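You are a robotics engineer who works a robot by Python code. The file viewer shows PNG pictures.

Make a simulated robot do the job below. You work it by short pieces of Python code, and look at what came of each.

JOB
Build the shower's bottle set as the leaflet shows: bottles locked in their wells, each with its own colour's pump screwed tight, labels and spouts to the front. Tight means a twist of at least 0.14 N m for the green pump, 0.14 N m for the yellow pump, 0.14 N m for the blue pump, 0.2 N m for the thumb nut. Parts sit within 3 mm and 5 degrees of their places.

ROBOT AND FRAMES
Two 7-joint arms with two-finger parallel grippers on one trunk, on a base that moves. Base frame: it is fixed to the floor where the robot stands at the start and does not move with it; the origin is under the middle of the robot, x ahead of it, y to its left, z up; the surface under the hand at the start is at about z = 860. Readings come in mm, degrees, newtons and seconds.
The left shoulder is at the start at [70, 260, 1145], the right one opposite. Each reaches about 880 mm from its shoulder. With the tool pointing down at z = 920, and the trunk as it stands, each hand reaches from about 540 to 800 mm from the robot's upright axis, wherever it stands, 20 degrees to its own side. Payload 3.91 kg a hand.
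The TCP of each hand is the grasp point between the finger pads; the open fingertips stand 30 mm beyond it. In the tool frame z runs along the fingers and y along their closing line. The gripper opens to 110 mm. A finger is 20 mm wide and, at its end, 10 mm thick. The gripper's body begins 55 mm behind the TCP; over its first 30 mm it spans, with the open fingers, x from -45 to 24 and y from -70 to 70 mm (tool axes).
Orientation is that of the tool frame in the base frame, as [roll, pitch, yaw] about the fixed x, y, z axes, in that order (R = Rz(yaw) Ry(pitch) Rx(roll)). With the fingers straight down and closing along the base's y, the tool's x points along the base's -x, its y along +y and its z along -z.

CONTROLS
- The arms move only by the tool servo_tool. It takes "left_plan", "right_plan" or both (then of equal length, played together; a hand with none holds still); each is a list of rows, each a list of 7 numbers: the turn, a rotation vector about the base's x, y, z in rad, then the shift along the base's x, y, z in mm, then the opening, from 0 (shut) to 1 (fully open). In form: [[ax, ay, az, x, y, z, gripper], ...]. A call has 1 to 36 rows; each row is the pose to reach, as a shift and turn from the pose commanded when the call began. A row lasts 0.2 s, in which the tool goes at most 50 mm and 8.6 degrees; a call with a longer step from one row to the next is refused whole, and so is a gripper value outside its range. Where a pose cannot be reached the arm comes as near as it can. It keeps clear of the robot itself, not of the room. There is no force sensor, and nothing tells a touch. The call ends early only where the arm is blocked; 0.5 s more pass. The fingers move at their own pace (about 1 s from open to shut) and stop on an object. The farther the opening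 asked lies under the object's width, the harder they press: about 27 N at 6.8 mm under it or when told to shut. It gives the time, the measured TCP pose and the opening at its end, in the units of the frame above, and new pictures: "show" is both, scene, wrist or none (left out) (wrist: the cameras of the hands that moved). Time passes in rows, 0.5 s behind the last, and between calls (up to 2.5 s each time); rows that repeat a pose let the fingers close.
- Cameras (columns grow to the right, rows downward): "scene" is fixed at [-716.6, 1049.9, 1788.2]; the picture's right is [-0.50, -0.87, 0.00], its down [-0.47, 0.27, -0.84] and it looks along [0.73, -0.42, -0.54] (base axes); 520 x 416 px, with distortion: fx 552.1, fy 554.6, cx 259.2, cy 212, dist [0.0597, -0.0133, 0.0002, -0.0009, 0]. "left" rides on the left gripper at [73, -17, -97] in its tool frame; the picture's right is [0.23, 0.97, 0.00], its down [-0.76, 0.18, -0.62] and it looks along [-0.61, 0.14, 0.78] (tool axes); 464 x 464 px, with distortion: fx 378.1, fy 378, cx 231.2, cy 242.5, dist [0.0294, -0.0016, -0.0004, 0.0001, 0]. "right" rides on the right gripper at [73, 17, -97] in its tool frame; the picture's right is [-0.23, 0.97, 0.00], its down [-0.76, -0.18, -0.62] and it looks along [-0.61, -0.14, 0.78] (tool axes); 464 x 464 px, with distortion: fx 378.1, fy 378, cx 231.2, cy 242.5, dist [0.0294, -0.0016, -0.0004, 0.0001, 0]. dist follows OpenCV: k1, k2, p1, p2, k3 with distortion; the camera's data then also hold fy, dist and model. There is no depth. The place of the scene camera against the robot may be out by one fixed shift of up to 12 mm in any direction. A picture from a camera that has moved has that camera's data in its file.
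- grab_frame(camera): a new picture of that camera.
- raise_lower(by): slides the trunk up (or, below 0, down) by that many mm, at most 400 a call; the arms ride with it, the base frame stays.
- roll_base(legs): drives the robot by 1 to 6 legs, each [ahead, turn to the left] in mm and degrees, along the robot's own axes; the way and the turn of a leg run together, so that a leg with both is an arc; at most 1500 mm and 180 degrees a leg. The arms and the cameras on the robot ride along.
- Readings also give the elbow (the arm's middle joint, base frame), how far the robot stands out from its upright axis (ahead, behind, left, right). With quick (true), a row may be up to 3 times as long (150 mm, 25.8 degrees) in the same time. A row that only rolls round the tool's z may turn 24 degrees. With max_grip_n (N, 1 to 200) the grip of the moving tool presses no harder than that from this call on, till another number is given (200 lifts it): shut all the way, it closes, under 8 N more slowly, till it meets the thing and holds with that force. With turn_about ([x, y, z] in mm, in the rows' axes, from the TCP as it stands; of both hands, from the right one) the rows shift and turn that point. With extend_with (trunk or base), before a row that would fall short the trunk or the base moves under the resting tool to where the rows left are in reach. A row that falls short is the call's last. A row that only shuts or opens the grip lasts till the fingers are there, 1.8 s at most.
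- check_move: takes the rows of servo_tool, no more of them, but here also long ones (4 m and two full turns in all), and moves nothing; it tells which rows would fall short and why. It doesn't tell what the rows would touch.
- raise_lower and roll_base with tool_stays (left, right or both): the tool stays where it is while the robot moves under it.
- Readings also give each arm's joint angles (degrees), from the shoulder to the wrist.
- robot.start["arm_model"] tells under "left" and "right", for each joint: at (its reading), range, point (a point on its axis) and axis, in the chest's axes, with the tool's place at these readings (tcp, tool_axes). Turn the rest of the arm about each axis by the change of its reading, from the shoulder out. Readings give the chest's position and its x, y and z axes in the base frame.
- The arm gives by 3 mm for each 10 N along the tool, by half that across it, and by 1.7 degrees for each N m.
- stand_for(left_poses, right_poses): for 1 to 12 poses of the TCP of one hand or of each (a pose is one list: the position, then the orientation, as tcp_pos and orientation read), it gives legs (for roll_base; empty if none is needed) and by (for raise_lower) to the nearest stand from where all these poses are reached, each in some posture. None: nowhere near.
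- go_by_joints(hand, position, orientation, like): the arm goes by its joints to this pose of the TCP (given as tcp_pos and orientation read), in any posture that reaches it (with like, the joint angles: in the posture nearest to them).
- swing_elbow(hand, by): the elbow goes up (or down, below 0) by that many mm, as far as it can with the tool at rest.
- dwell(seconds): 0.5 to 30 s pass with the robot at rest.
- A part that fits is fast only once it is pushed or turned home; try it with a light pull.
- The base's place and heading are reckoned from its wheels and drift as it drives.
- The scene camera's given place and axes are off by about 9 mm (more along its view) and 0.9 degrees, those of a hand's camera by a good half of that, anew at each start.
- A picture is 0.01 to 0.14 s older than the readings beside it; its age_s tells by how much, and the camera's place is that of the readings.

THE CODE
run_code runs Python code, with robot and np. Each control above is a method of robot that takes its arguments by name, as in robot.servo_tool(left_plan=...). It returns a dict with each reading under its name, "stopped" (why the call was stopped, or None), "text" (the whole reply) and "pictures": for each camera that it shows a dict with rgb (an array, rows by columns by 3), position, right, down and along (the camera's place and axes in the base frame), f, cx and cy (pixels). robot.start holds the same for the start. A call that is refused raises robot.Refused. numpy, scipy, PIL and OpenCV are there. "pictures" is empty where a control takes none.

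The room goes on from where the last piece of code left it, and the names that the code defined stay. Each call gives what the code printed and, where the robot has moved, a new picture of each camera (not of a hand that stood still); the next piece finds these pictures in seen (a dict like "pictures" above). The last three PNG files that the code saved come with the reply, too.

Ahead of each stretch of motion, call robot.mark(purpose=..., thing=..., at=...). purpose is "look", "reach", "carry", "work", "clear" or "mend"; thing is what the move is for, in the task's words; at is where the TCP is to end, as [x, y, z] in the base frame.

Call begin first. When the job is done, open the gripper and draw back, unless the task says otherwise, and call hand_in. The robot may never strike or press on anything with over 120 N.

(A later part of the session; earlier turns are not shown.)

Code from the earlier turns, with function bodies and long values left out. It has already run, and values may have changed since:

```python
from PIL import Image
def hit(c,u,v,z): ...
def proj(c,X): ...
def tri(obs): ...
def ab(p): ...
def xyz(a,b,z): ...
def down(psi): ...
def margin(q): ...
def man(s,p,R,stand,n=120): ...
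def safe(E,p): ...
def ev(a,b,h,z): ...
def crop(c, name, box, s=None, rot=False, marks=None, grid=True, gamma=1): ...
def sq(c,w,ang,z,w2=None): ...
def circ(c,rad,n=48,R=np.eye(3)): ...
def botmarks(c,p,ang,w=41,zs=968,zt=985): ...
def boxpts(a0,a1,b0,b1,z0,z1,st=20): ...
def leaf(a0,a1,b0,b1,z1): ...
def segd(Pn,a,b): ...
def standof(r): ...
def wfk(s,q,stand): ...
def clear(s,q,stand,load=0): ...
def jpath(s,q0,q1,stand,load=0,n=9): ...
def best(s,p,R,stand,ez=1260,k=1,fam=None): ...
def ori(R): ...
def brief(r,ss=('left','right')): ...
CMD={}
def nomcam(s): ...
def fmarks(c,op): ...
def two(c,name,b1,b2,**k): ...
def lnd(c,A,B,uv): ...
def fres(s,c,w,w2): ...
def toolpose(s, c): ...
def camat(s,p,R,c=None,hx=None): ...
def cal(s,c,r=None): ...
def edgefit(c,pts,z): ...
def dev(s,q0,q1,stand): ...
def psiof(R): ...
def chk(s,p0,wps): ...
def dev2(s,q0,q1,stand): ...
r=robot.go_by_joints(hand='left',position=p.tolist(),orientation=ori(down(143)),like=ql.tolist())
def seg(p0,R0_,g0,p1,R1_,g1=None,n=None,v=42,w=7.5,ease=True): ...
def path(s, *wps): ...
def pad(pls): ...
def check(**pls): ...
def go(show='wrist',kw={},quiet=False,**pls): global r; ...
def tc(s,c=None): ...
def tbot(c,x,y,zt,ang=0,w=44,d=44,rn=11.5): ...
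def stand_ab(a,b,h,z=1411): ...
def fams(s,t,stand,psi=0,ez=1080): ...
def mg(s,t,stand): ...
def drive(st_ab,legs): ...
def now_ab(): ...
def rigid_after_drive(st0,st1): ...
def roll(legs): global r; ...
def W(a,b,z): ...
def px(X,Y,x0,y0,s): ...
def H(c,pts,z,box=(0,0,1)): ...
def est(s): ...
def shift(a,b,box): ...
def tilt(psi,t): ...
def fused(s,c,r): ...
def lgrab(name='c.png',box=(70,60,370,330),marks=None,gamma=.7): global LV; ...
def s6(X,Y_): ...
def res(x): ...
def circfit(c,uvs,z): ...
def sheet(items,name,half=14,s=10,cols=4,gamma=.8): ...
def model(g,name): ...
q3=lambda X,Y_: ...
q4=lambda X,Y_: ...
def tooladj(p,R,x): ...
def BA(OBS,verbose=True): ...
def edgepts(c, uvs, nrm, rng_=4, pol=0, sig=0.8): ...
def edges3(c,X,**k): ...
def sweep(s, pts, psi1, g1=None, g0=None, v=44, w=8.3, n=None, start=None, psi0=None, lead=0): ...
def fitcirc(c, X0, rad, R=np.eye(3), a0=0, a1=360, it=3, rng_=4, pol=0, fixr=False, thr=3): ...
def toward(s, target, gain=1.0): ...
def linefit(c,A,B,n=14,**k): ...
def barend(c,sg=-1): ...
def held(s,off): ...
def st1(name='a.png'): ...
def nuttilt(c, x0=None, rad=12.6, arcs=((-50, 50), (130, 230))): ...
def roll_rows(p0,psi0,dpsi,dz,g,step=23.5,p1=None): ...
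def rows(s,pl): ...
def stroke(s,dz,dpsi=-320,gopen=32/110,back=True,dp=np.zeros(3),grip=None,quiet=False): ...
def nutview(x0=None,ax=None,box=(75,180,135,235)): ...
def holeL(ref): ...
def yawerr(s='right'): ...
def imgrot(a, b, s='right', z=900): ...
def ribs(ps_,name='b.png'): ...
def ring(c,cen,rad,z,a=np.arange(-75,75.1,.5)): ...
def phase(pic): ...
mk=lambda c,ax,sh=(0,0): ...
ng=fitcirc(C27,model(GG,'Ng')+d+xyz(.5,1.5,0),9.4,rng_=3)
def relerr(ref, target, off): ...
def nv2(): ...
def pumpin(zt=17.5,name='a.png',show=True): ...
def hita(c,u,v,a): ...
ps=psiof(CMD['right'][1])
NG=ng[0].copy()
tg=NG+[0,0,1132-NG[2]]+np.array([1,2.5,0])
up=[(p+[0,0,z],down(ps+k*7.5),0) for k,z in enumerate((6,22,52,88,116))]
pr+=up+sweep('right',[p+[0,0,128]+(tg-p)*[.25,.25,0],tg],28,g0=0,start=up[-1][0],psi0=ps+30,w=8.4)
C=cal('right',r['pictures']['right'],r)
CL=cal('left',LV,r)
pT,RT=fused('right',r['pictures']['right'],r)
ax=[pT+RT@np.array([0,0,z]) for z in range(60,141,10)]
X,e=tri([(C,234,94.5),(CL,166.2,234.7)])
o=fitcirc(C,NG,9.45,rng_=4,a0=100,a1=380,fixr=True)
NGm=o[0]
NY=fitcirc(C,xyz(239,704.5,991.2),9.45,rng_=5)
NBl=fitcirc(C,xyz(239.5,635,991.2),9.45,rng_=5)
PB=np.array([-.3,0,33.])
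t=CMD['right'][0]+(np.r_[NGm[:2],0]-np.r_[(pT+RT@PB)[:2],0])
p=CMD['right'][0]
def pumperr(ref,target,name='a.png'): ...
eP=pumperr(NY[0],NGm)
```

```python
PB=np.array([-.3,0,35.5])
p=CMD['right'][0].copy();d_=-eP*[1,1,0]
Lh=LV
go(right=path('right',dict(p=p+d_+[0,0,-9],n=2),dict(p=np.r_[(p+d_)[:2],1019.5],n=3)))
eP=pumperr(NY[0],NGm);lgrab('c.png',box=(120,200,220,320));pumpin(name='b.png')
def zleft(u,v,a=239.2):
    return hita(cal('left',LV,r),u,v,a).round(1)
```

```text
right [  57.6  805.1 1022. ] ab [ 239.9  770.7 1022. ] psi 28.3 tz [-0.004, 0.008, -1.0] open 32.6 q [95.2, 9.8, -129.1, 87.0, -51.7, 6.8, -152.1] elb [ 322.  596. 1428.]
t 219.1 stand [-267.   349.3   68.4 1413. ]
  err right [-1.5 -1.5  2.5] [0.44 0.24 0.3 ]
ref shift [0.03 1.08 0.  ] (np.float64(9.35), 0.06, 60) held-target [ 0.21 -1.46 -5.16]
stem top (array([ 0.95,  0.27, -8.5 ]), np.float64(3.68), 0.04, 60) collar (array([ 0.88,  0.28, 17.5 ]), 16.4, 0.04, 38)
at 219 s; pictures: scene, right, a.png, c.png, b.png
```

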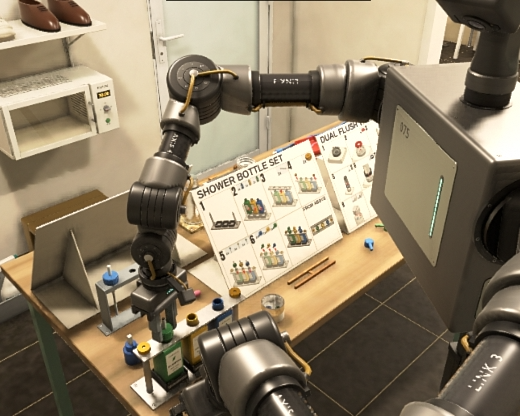

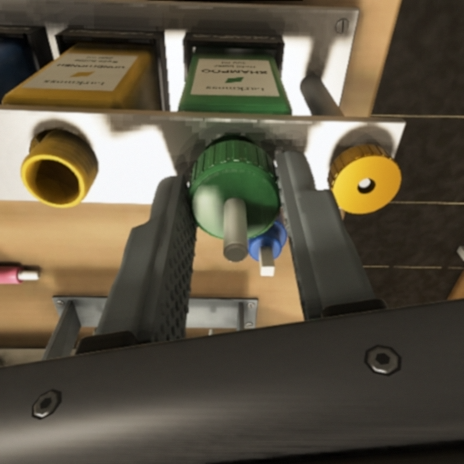

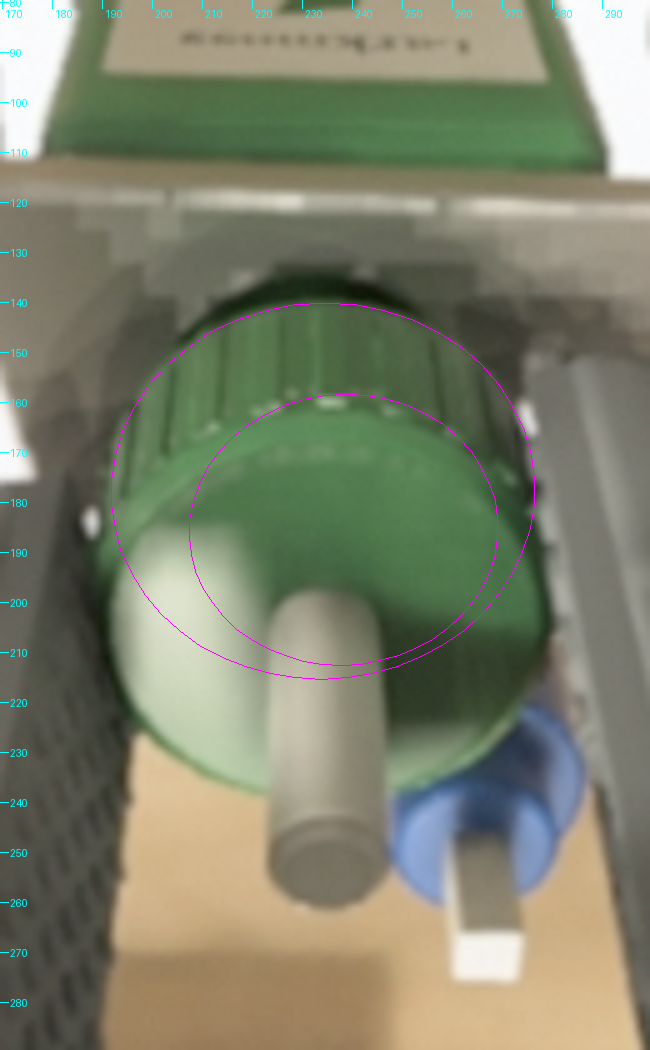

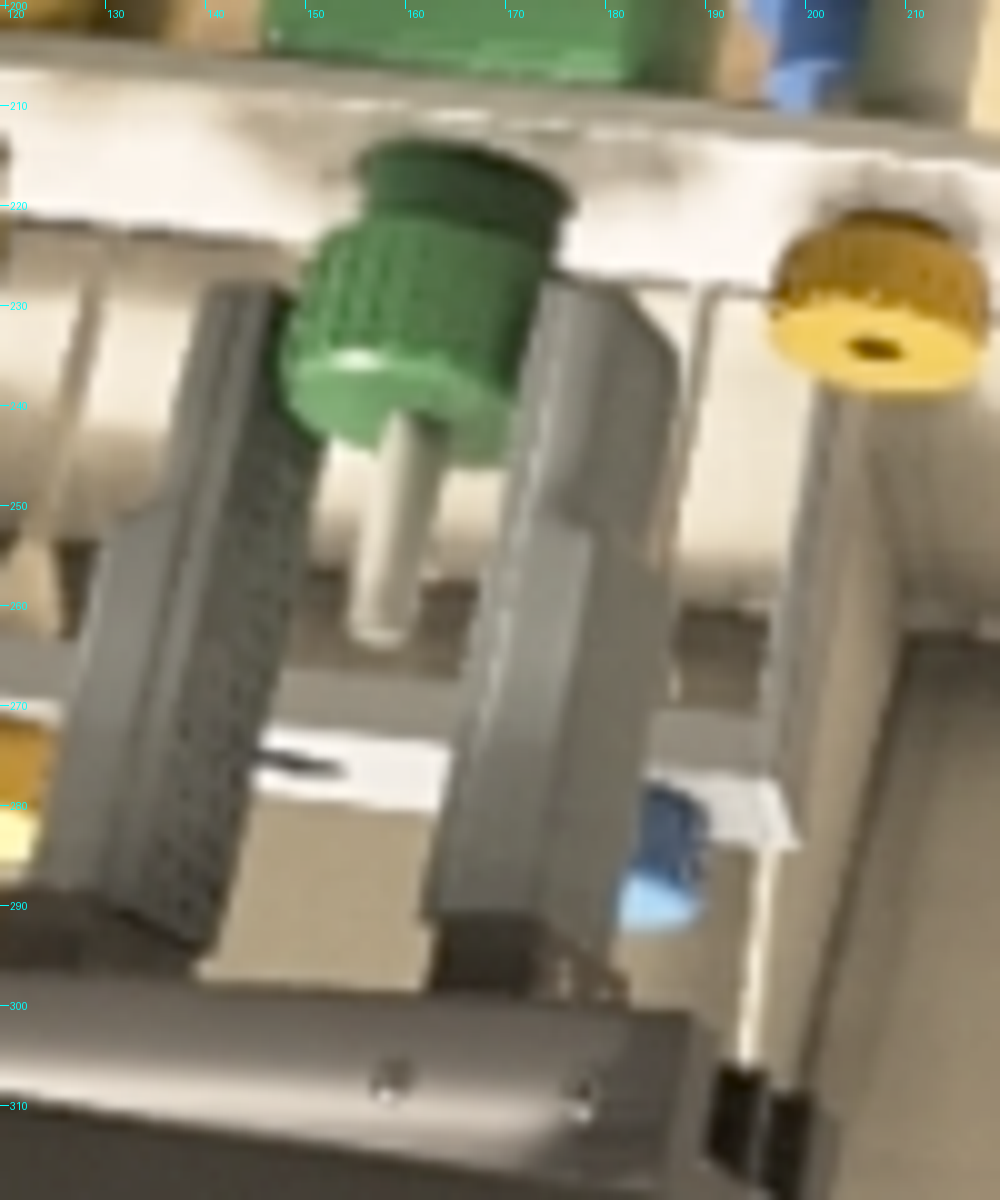

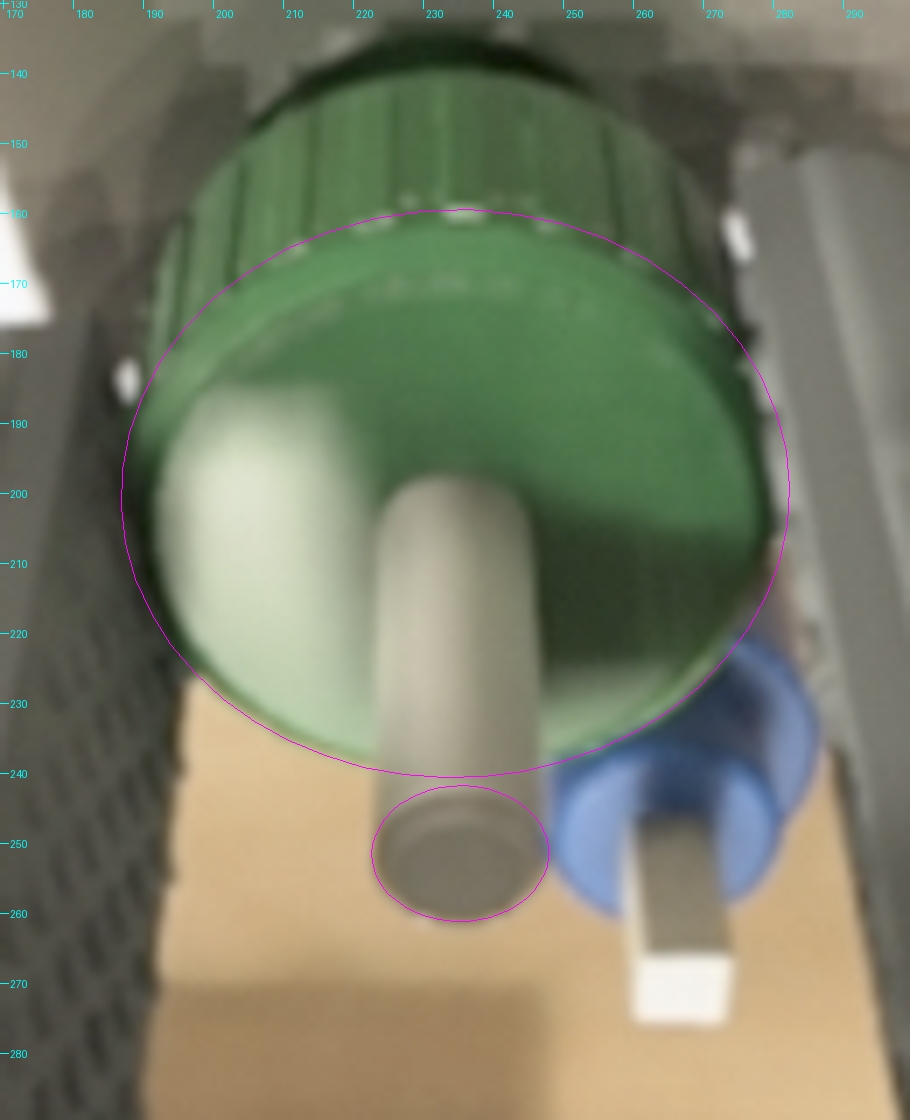

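```python
robot.mark(purpose='work',thing='screw the green pump tight',at=list(NGm+[0,0,21]))
def first(dz,dp=np.zeros(3),dpsi=-315,gopen=39.5/110):
    p=CMD['right'][0].copy()+dp;ps=psiof(CMD['right'][1]);p2=p+[0,0,dz]
    pr=([(p,down(ps),0)] if np.abs(dp).max()>0 else [])+roll_rows(p,ps,dpsi,dz,0)+[(p2,down(ps+dpsi),gopen)]+roll_rows(p2,ps+dpsi,-dpsi,0,gopen)
    return go(right=pr)
L0=LV
first(-2.0,dp=xyz(0,.6,0))
lgrab('c.png',box=(120,200,220,300));pumpin(name='b.png');eP=pumperr(NY[0],NGm,None)
```

```text
right [  57.2  805.5 1018.4] ab [ 239.6  771.2 1018.4] psi 28.5 tz [0.001, 0.005, -1.0] open 39.1 q [96.3, 8.9, -131.6, 87.4, -49.5, 7.7, -151.0] elb [ 317.  599. 1430.]
t 225.8 stand [-267.3  348.9   68.4 1409. ]
  err right [-1.8 -1.6  0.9] [ 0.27 -0.08  0.5 ]
stem top (array([-0.56, -0.11, -8.5 ]), np.float64(3.68), 0.08, 60) collar (array([-0.43, -0.08, 17.5 ]), 16.4, 0.05, 46)
ref shift [0.27 0.43 0.  ] (np.float64(9.43), 0.05, 60) held-target [-0.01 -0.86 -9.11]
at 226 s; pictures: scene, right, c.png, b.png
```

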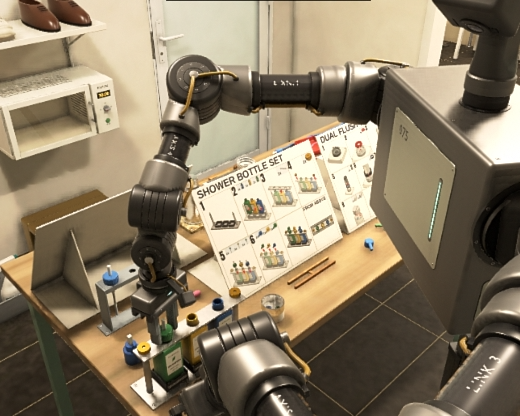

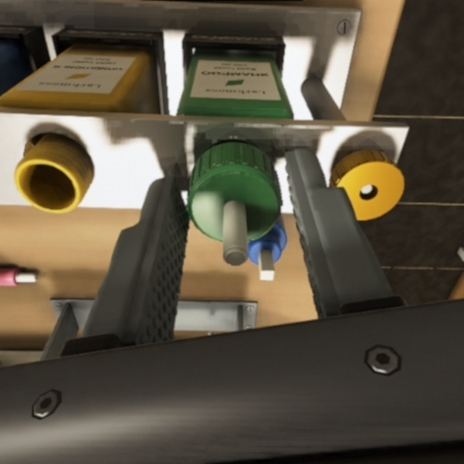

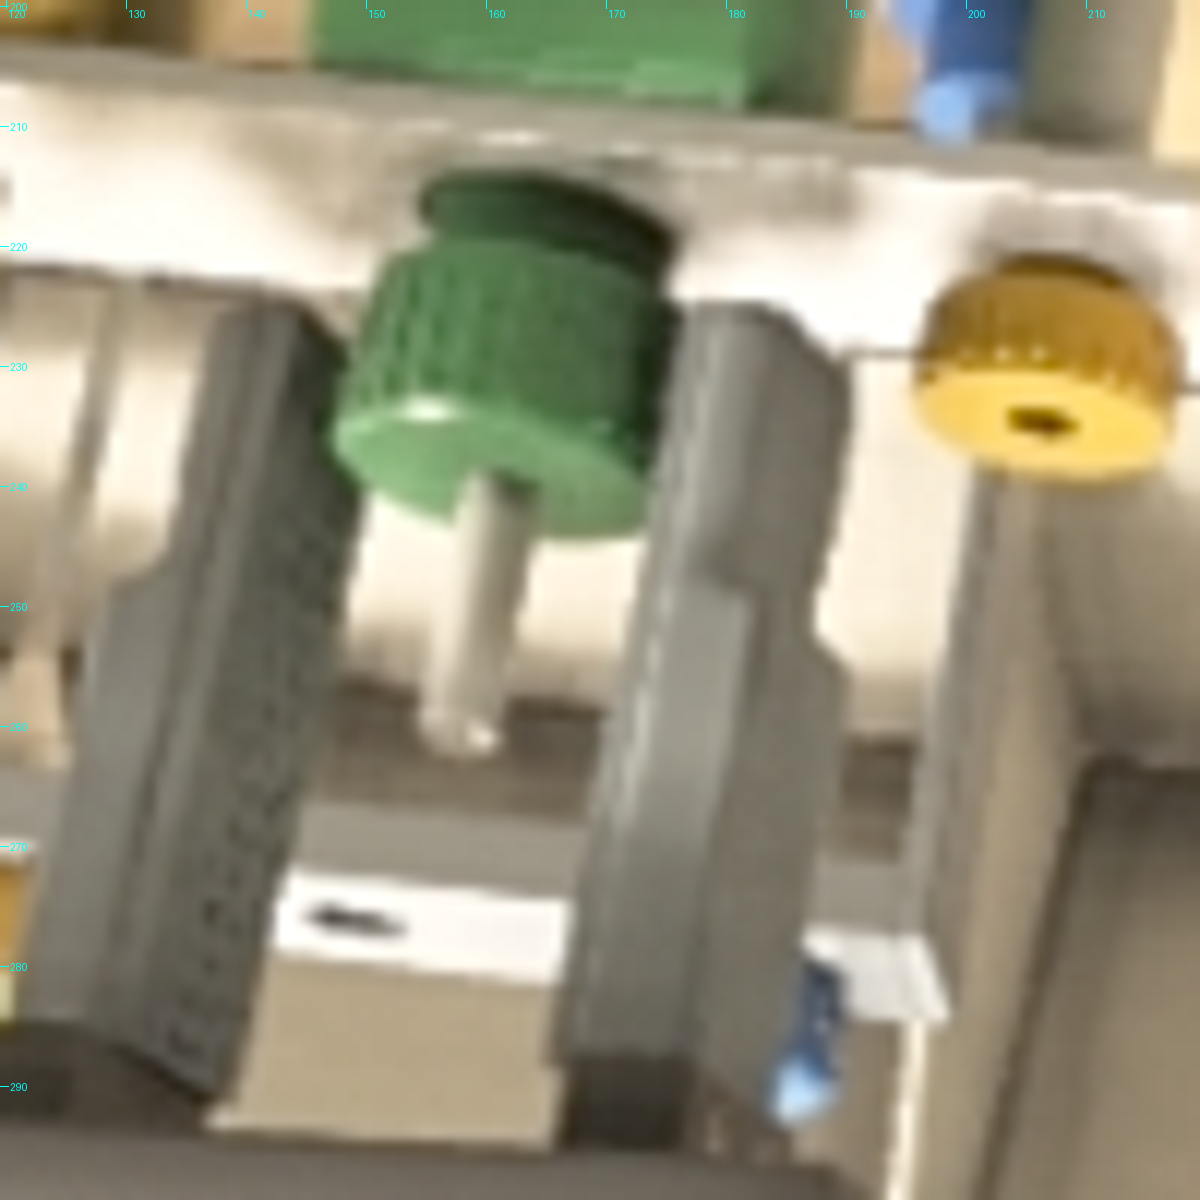

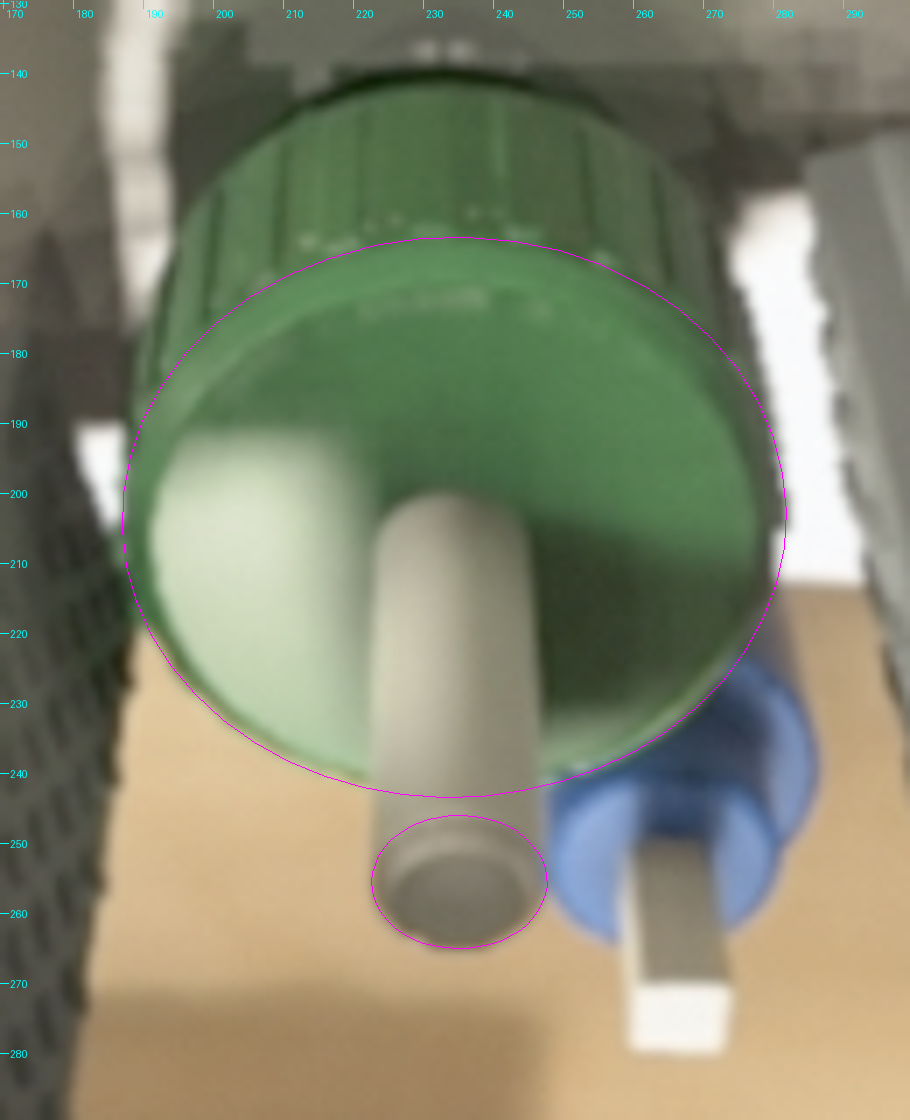

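```python
L1=LV;print(shift(L0,L1,(151,228,170,246)))
stroke('right',-2.3,dpsi=-315,gopen=39.5/110)
lgrab('c.png',box=(120,200,220,300));L2=LV;print(shift(L1,L2,(151,226,170,246)),shift(L1,L2,(196,220,218,240)));pumpin(name='b.png')
```

```text
(-1.25, -2.0, 0.87)
right [  58.9  804.2 1014.5] ab [ 241.   769.5 1014.5] psi 28.8 tz [0.001, 0.005, -1.0] open 39.2 q [96.7, 9.4, -130.7, 87.9, -50.5, 7.7, -151.5] elb [ 320.  596. 1421.]
t 233.1 stand [-265.   350.    68.4 1399.5]
  err right [-0.1 -2.9 -0.7] [ 0.27 -0.08  0.8 ]
(0.75, -2.5, 0.97) (0.25, -0.25, 0.98)
stem top (array([ 1.19,  1.07, -8.5 ]), np.float64(3.76), 0.04, 60) collar (array([ 1.25,  1.18, 17.5 ]), 16.4, 0.06, 36)
at 233 s; pictures: scene, c.png, b.png
```

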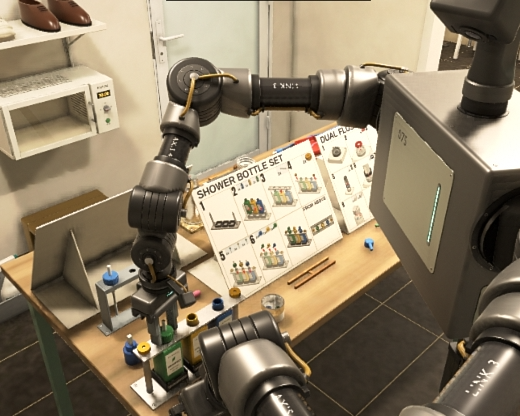

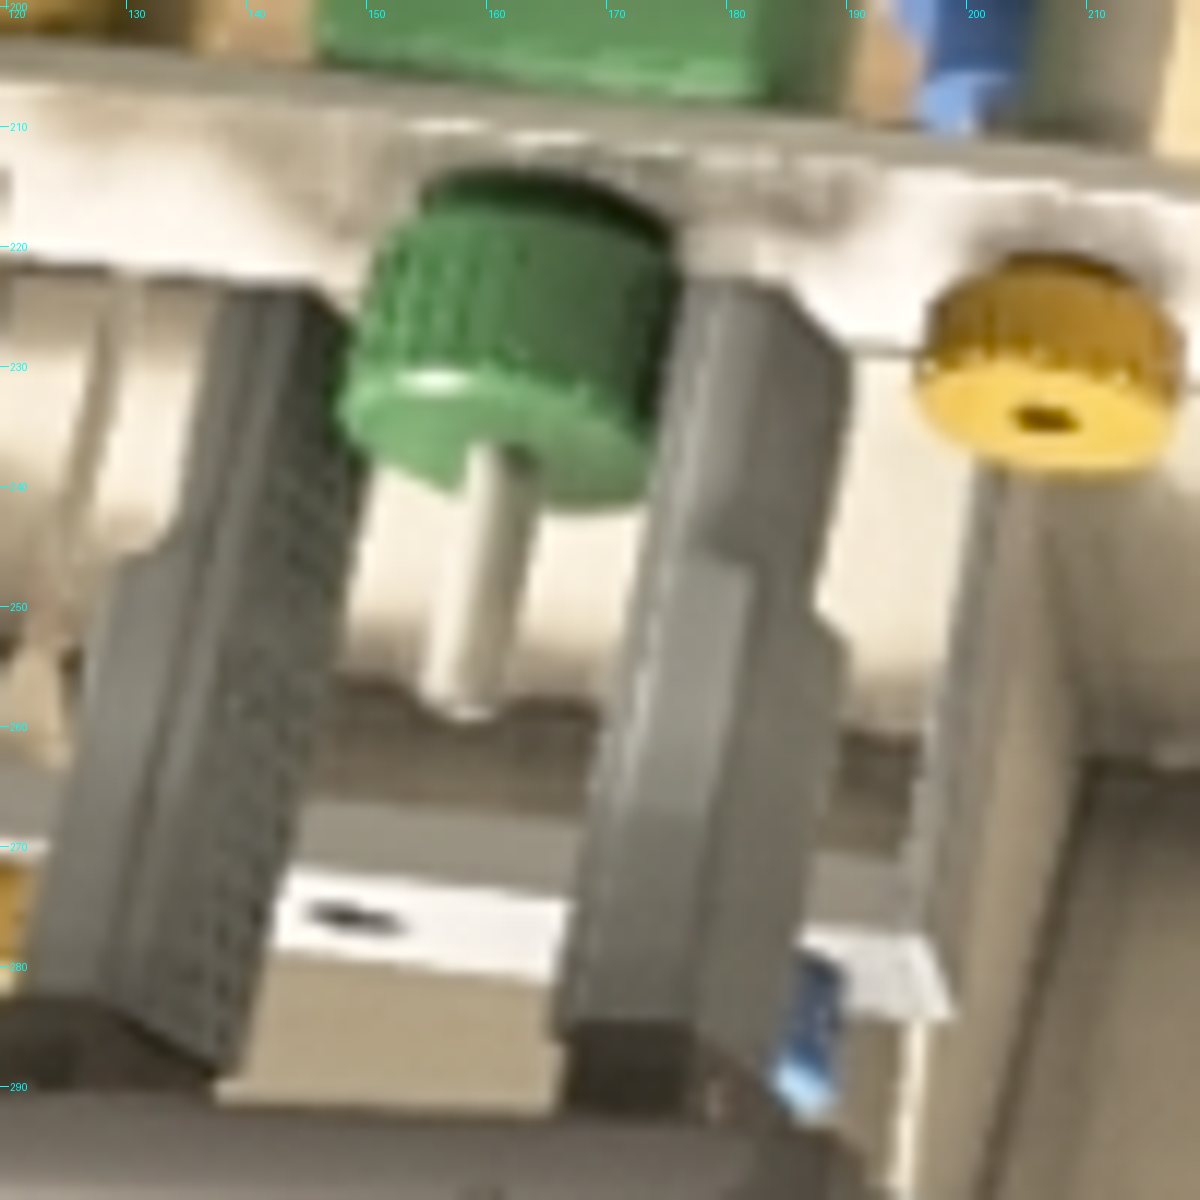

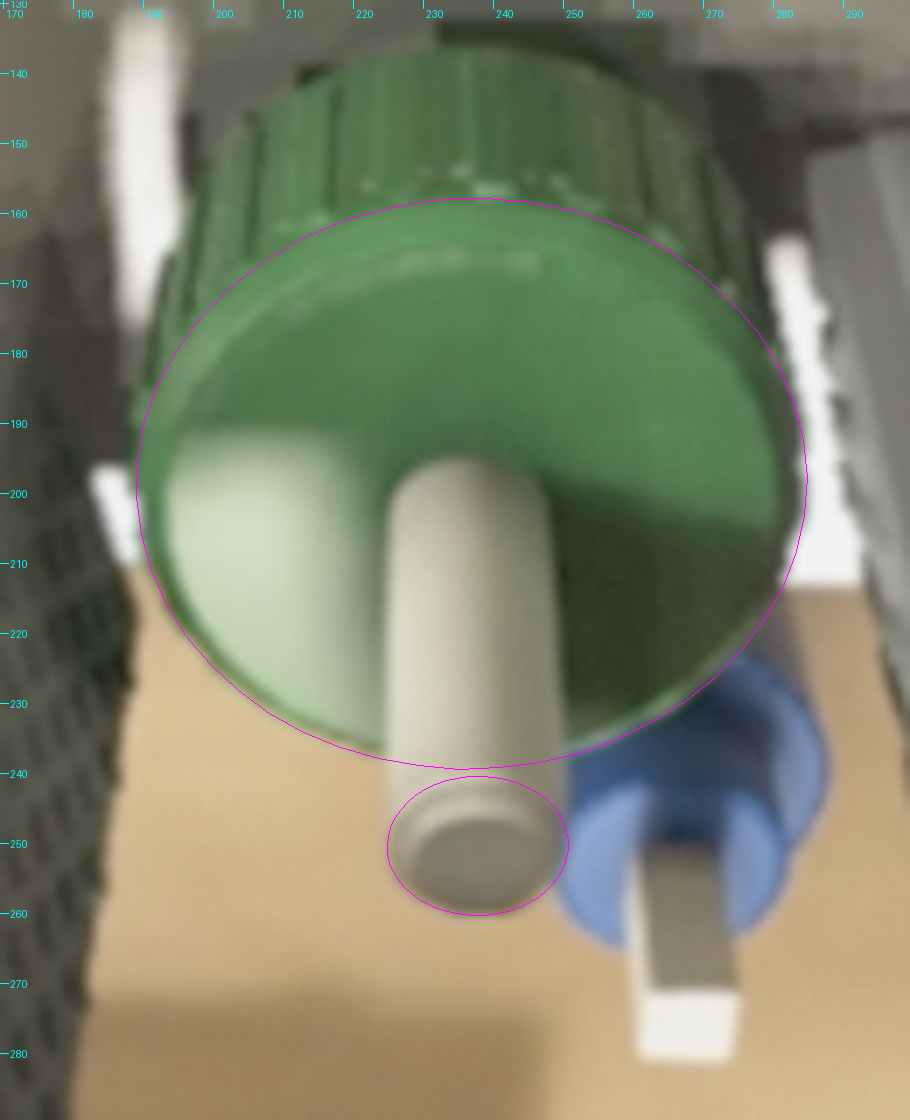

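```python
def pphase(pic,zt=17.5):
    c=tc('right',pic);o=fitcirc(c,hit(c,235,252,zt-26),3.7,rng_=6,a0=90,a1=270,fixr=True)[0];a=np.arange(-55,55.1,.5)
    v=np.mean([ring(c,o,16.2,zt+z,a) for z in(6,8,10,12,14)],axis=0);v=v*np.hanning(len(a))
    F=[(v*np.exp(-1j*N*np.radians(a))).sum() for N in range(18,34)];k=int(np.argmax(np.abs(F)));f=F[6]
    return o.round(1),18+k,int(abs(f)),round(-np.degrees(np.angle(f))/24,1)
def pribs(ps_,name='b.png'):
    out=Image.new('RGB',(1100,400*len(ps_)))
    for i,e in enumerate(ps_): out.paste(crop(e,None,(180,135,290,175),s=10,gamma=.7),(0,400*i))
    out.save(name)
def last7():
    Pa=r['pictures']['right'];p=CMD['right'][0];ps=psiof(CMD['right'][1])
    go(right=[(p,down(ps-7),0)]);Pb=r['pictures']['right'];print(pphase(Pa),pphase(Pb));pribs([Pa,Pb])
R_=CMD['right'][1]
stroke('right',-2.3,dpsi=-305,back=False,dp=R_@np.array([.5,.6,0]))
last7()
lgrab('c.png',box=(120,200,220,300));L3=LV
```

```text
right [  58.3  806.2 1013.5] ab [ 240.9  771.6 1013.5] psi 83.1 tz [-0.007, -0.003, -1.0] open 32.2 q [84.4, 15.2, -106.0, 83.0, -71.8, -2.9, 143.2] elb [ 342.  573. 1355.]
t 236.9 stand [-265.7  349.8   68.4 1399.2]
  err right [ 0.  -1.2  0.6] [-0.15  0.42  0.1 ]
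right [  57.9  805.8 1013.5] ab [ 240.4  771.3 1013.5] psi 76.5 tz [-0.006, 0.003, -1.0] open 32.2 q [83.7, 15.5, -104.7, 83.3, -72.7, -4.1, 149.8] elb [ 347.  574. 1350.]
t 237.9 stand [-265.6  350.3   68.4 1399.3]
  err right [-0.4 -1.6  0.6] [0.19 0.36 0.5 ]
(array([-0.8, -0.4, -8.5]), 21, 481, np.float64(-2.9)) (array([-1. , -0.3, -8.5]), 21, 570, np.float64(-3.1))
at 238 s; pictures: scene, right, b.png, c.png
```

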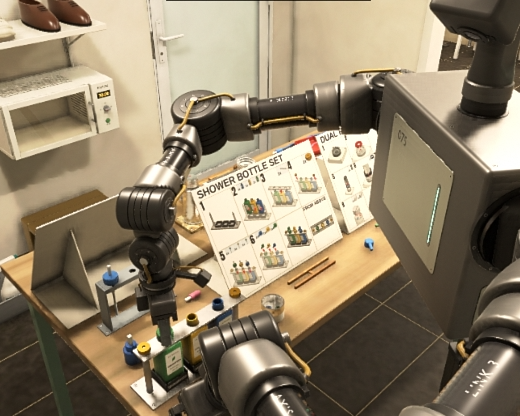

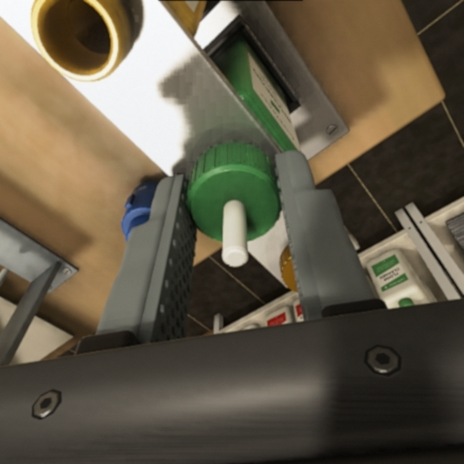

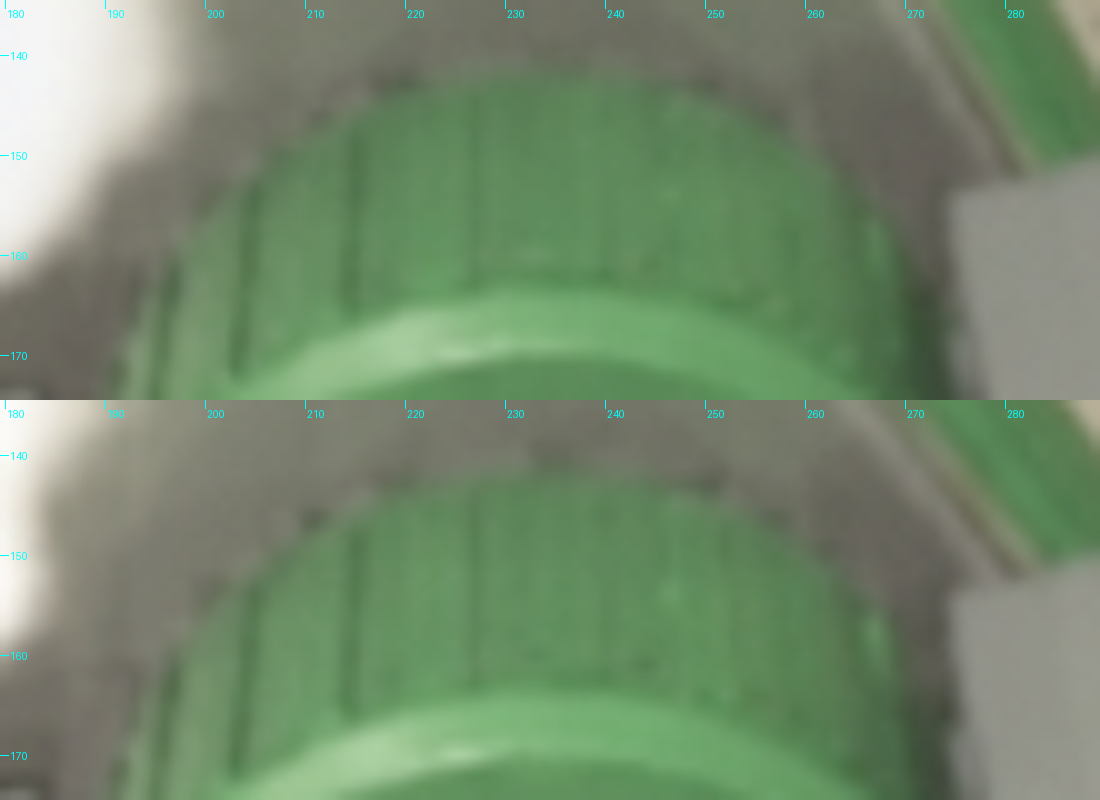

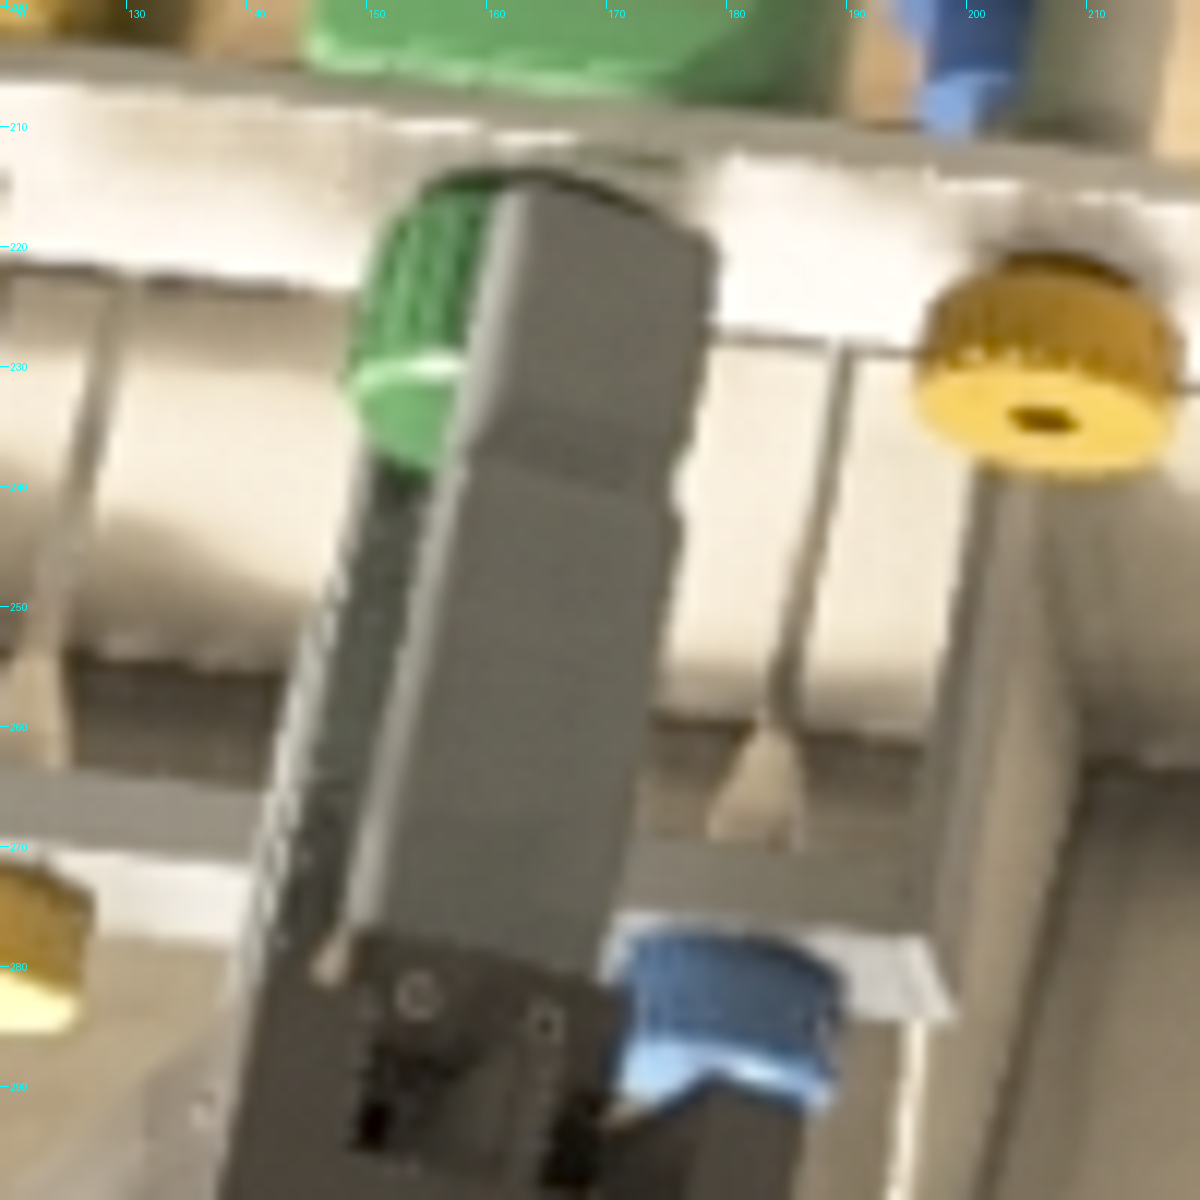

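```python
out=Image.new('RGB',(1260,910))
out.paste(crop(L2,None,(135,115,225,245),s=7,gamma=.8),(0,0));out.paste(crop(L3,None,(135,115,225,245),s=7,gamma=.8),(630,0));out.save('a.png')
print(shift(L2,L3,(155,150,195,200)),shift(L2,L3,(146,224,157,238)),shift(L2,L3,(196,220,218,240)))
crop(r['pictures']['right'],'b.png',(150,0,370,200),gamma=.7)
```

```text
(-0.25, 0.75, 0.98) (5.25, 12.0, 0.36) (0.0, 0.0, 0.99)
at 238 s; pictures: a.png, b.png
```

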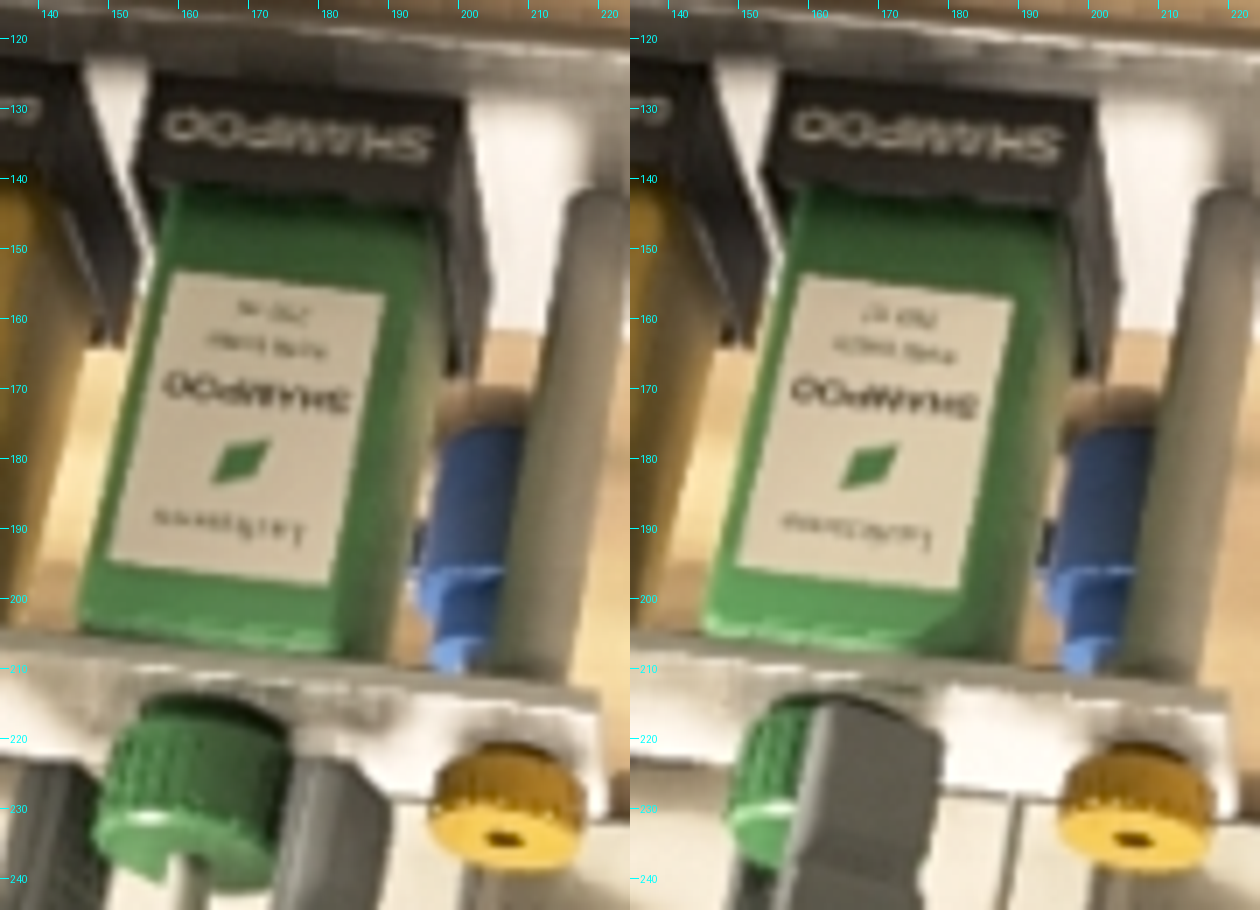

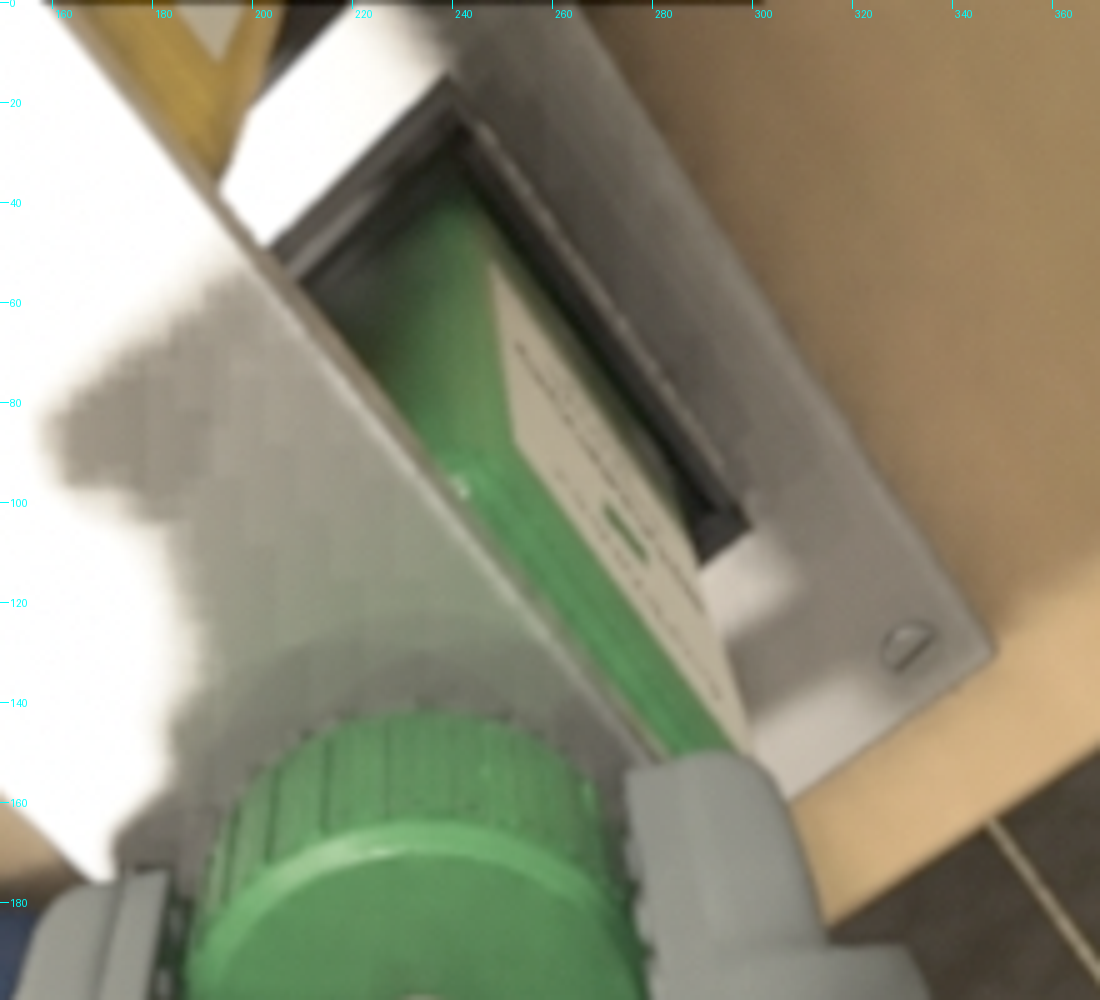

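```python
p=CMD['right'][0].copy();ps=psiof(CMD['right'][1]);g=39.5/110
go(right=[(p,down(ps),g)]+roll_rows(p,ps,312,-1.0,g))
lgrab(None);L3=LV;print(shift(L2,L3,(151,224,170,244)));o=pumpin(name=None)[0][0]
R_=CMD['right'][1]
stroke('right',-2.0,dpsi=-305,back=False,dp=R_@np.array([o[0]*.4,o[1]*.5,0]))
last7()
lgrab('c.png',box=(120,200,220,300));L4=LV;print(shift(L2,L4,(155,150,195,200)))
```

```text
right [  55.2  804.7 1013.9] ab [ 237.5  770.8 1013.9] psi 28.4 tz [-0.001, 0.005, -1.0] open 38.7 q [98.3, 8.5, -132.8, 88.9, -48.4, 8.6, -149.4] elb [ 318.  600. 1426.]
t 242.4 stand [-266.6  349.9   68.4 1393.2]
  err right [-3.1 -2.7  2. ] [0.31 0.05 0.4 ]
(0.5, -2.25, 0.98)
stem top (array([ 0.1 ,  0.38, -8.5 ]), np.float64(3.81), 0.04, 60) collar (array([ 0.02,  0.34, 17.5 ]), 16.4, 0.08, 46)
right [  56.1  805.4 1011.6] ab [ 238.5  771.3 1011.6] psi 83.6 tz [0.002, 0.002, -1.0] open 32.1 q [85.6, 15.2, -106.4, 84.3, -72.1, -2.6, 144.2] elb [ 347.  576. 1352.]
t 246.4 stand [-266.5  349.4   68.4 1388.7]
  err right [-2.1 -2.2  1.7] [ 0.09 -0.11  0.6 ]
right [  56.8  803.8 1010.8] ab [ 238.8  769.6 1010.8] psi 77.1 tz [-0.001, 0.002, -1.0] open 32.0 q [84.9, 15.4, -105.1, 84.2, -73.0, -3.4, 150.3] elb [ 346.  571. 1348.]
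t 247.0 stand [-266.7  349.    68.4 1388.7]
  err right [-1.4 -3.8  0.9] [0.12 0.07 1.1 ]
(array([-1. , -0.5, -8.5]), 22, 578, np.float64(-6.1)) (array([-2. , -0.4, -8.5]), 22, 667, np.float64(1.2))
(0.25, 0.0, 0.98)
at 247 s; pictures: scene, b.png, c.png
```

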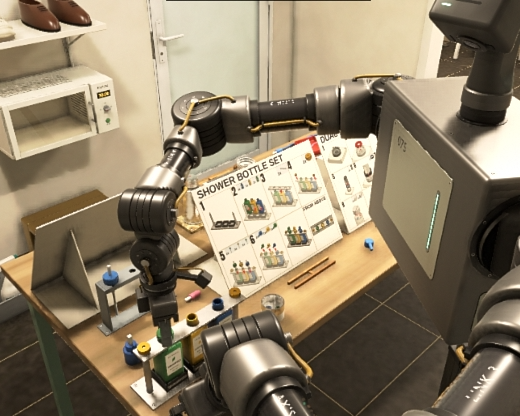

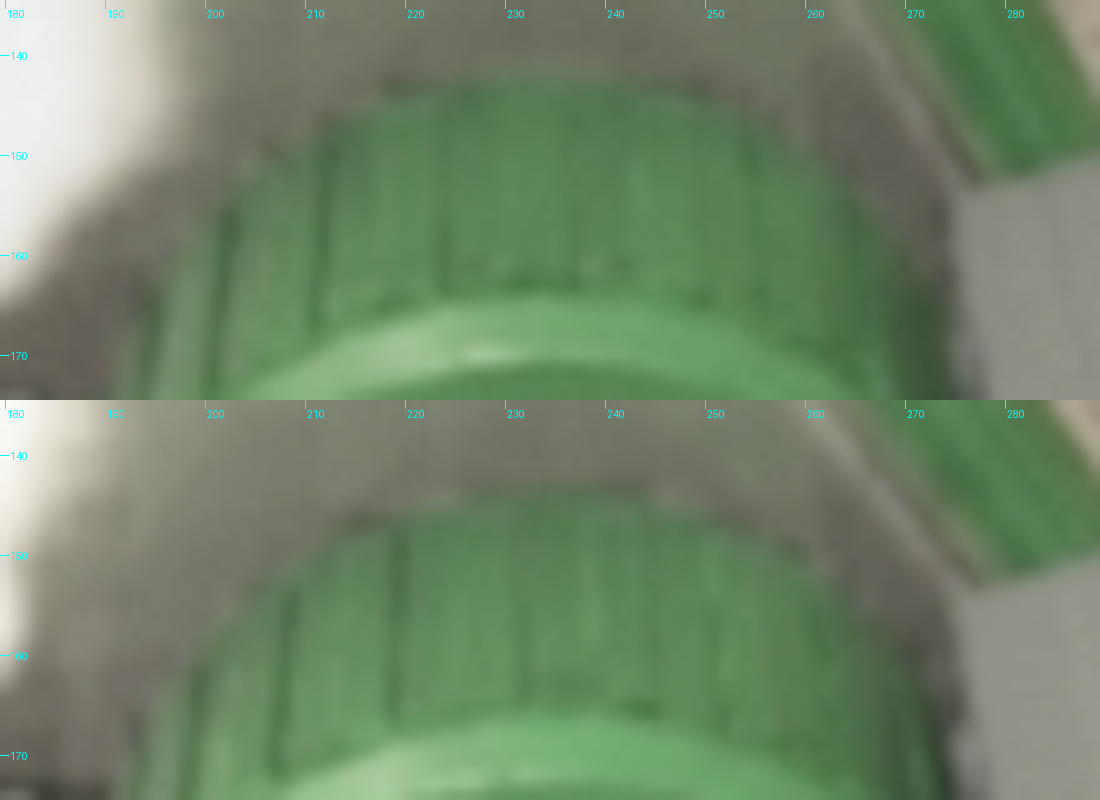

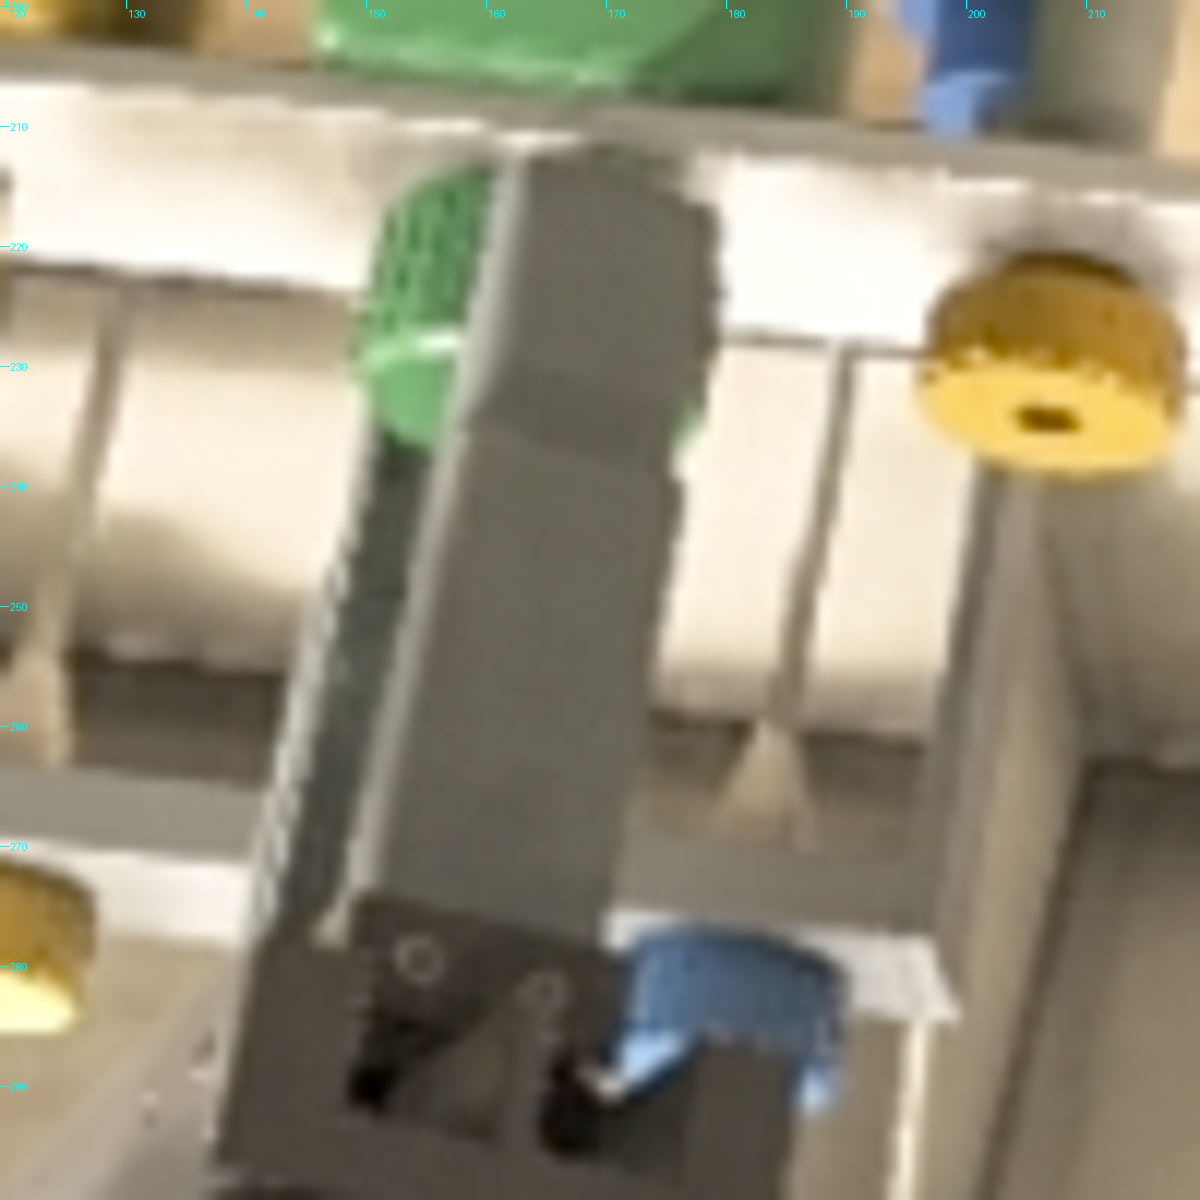

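```python
def topump(a,b,via):
    p=CMD['right'][0].copy();ps=psiof(CMD['right'][1]);ps1=283.2
    while ps1-ps>360: ps1-=360
    t=xyz(a,b,1017.5)+[1,2,.6];g=39.5/110
    pr=[(p,down(ps),g)]+sweep('right',[np.r_[p[:2],1040],np.r_[p[:2]+(t-p)[:2]*.06,1068],via,np.r_[t[:2],1068]],ps1,g0=g,g1=46/110,lead=1,w=8.45)
    pr+=[(np.r_[t[:2],z],down(ps1),46/110) for z in(1052,1032,1021,t[2])]
    return pr
pr=topump(463.5,650,xyz(400,690,1080));print(len(pr),check(right=pr))
robot.mark(purpose='reach',thing='yellow pump',at=list(xyz(463.5,650,1017.5)))
go(right=pr)
pumpin();lgrab('c.png',box=(90,200,220,320))
```

```text
32 every row is in reach
right [ 303.9  739.7 1018.8] ab [ 464.8  650.8 1018.8] psi -76.6 tz [0.003, 0.004, -1.0] open 45.2 q [93.7, 38.5, -123.3, 79.1, -59.9, 8.2, -83.1] elb [ 429.  444. 1399.]
t 254.1 stand [-265.9  350.7   68.4 1392.3]
  err right [ 0.1 -1.   0.7] [ 0.24 -0.15  0.2 ]
stem top (array([-1.02,  0.61, -8.5 ]), np.float64(3.65), 0.04, 60) collar (array([-0.35,  1.27, 17.5 ]), 16.4, 0.1, 38)
at 254 s; pictures: scene, right, a.png, c.png
```

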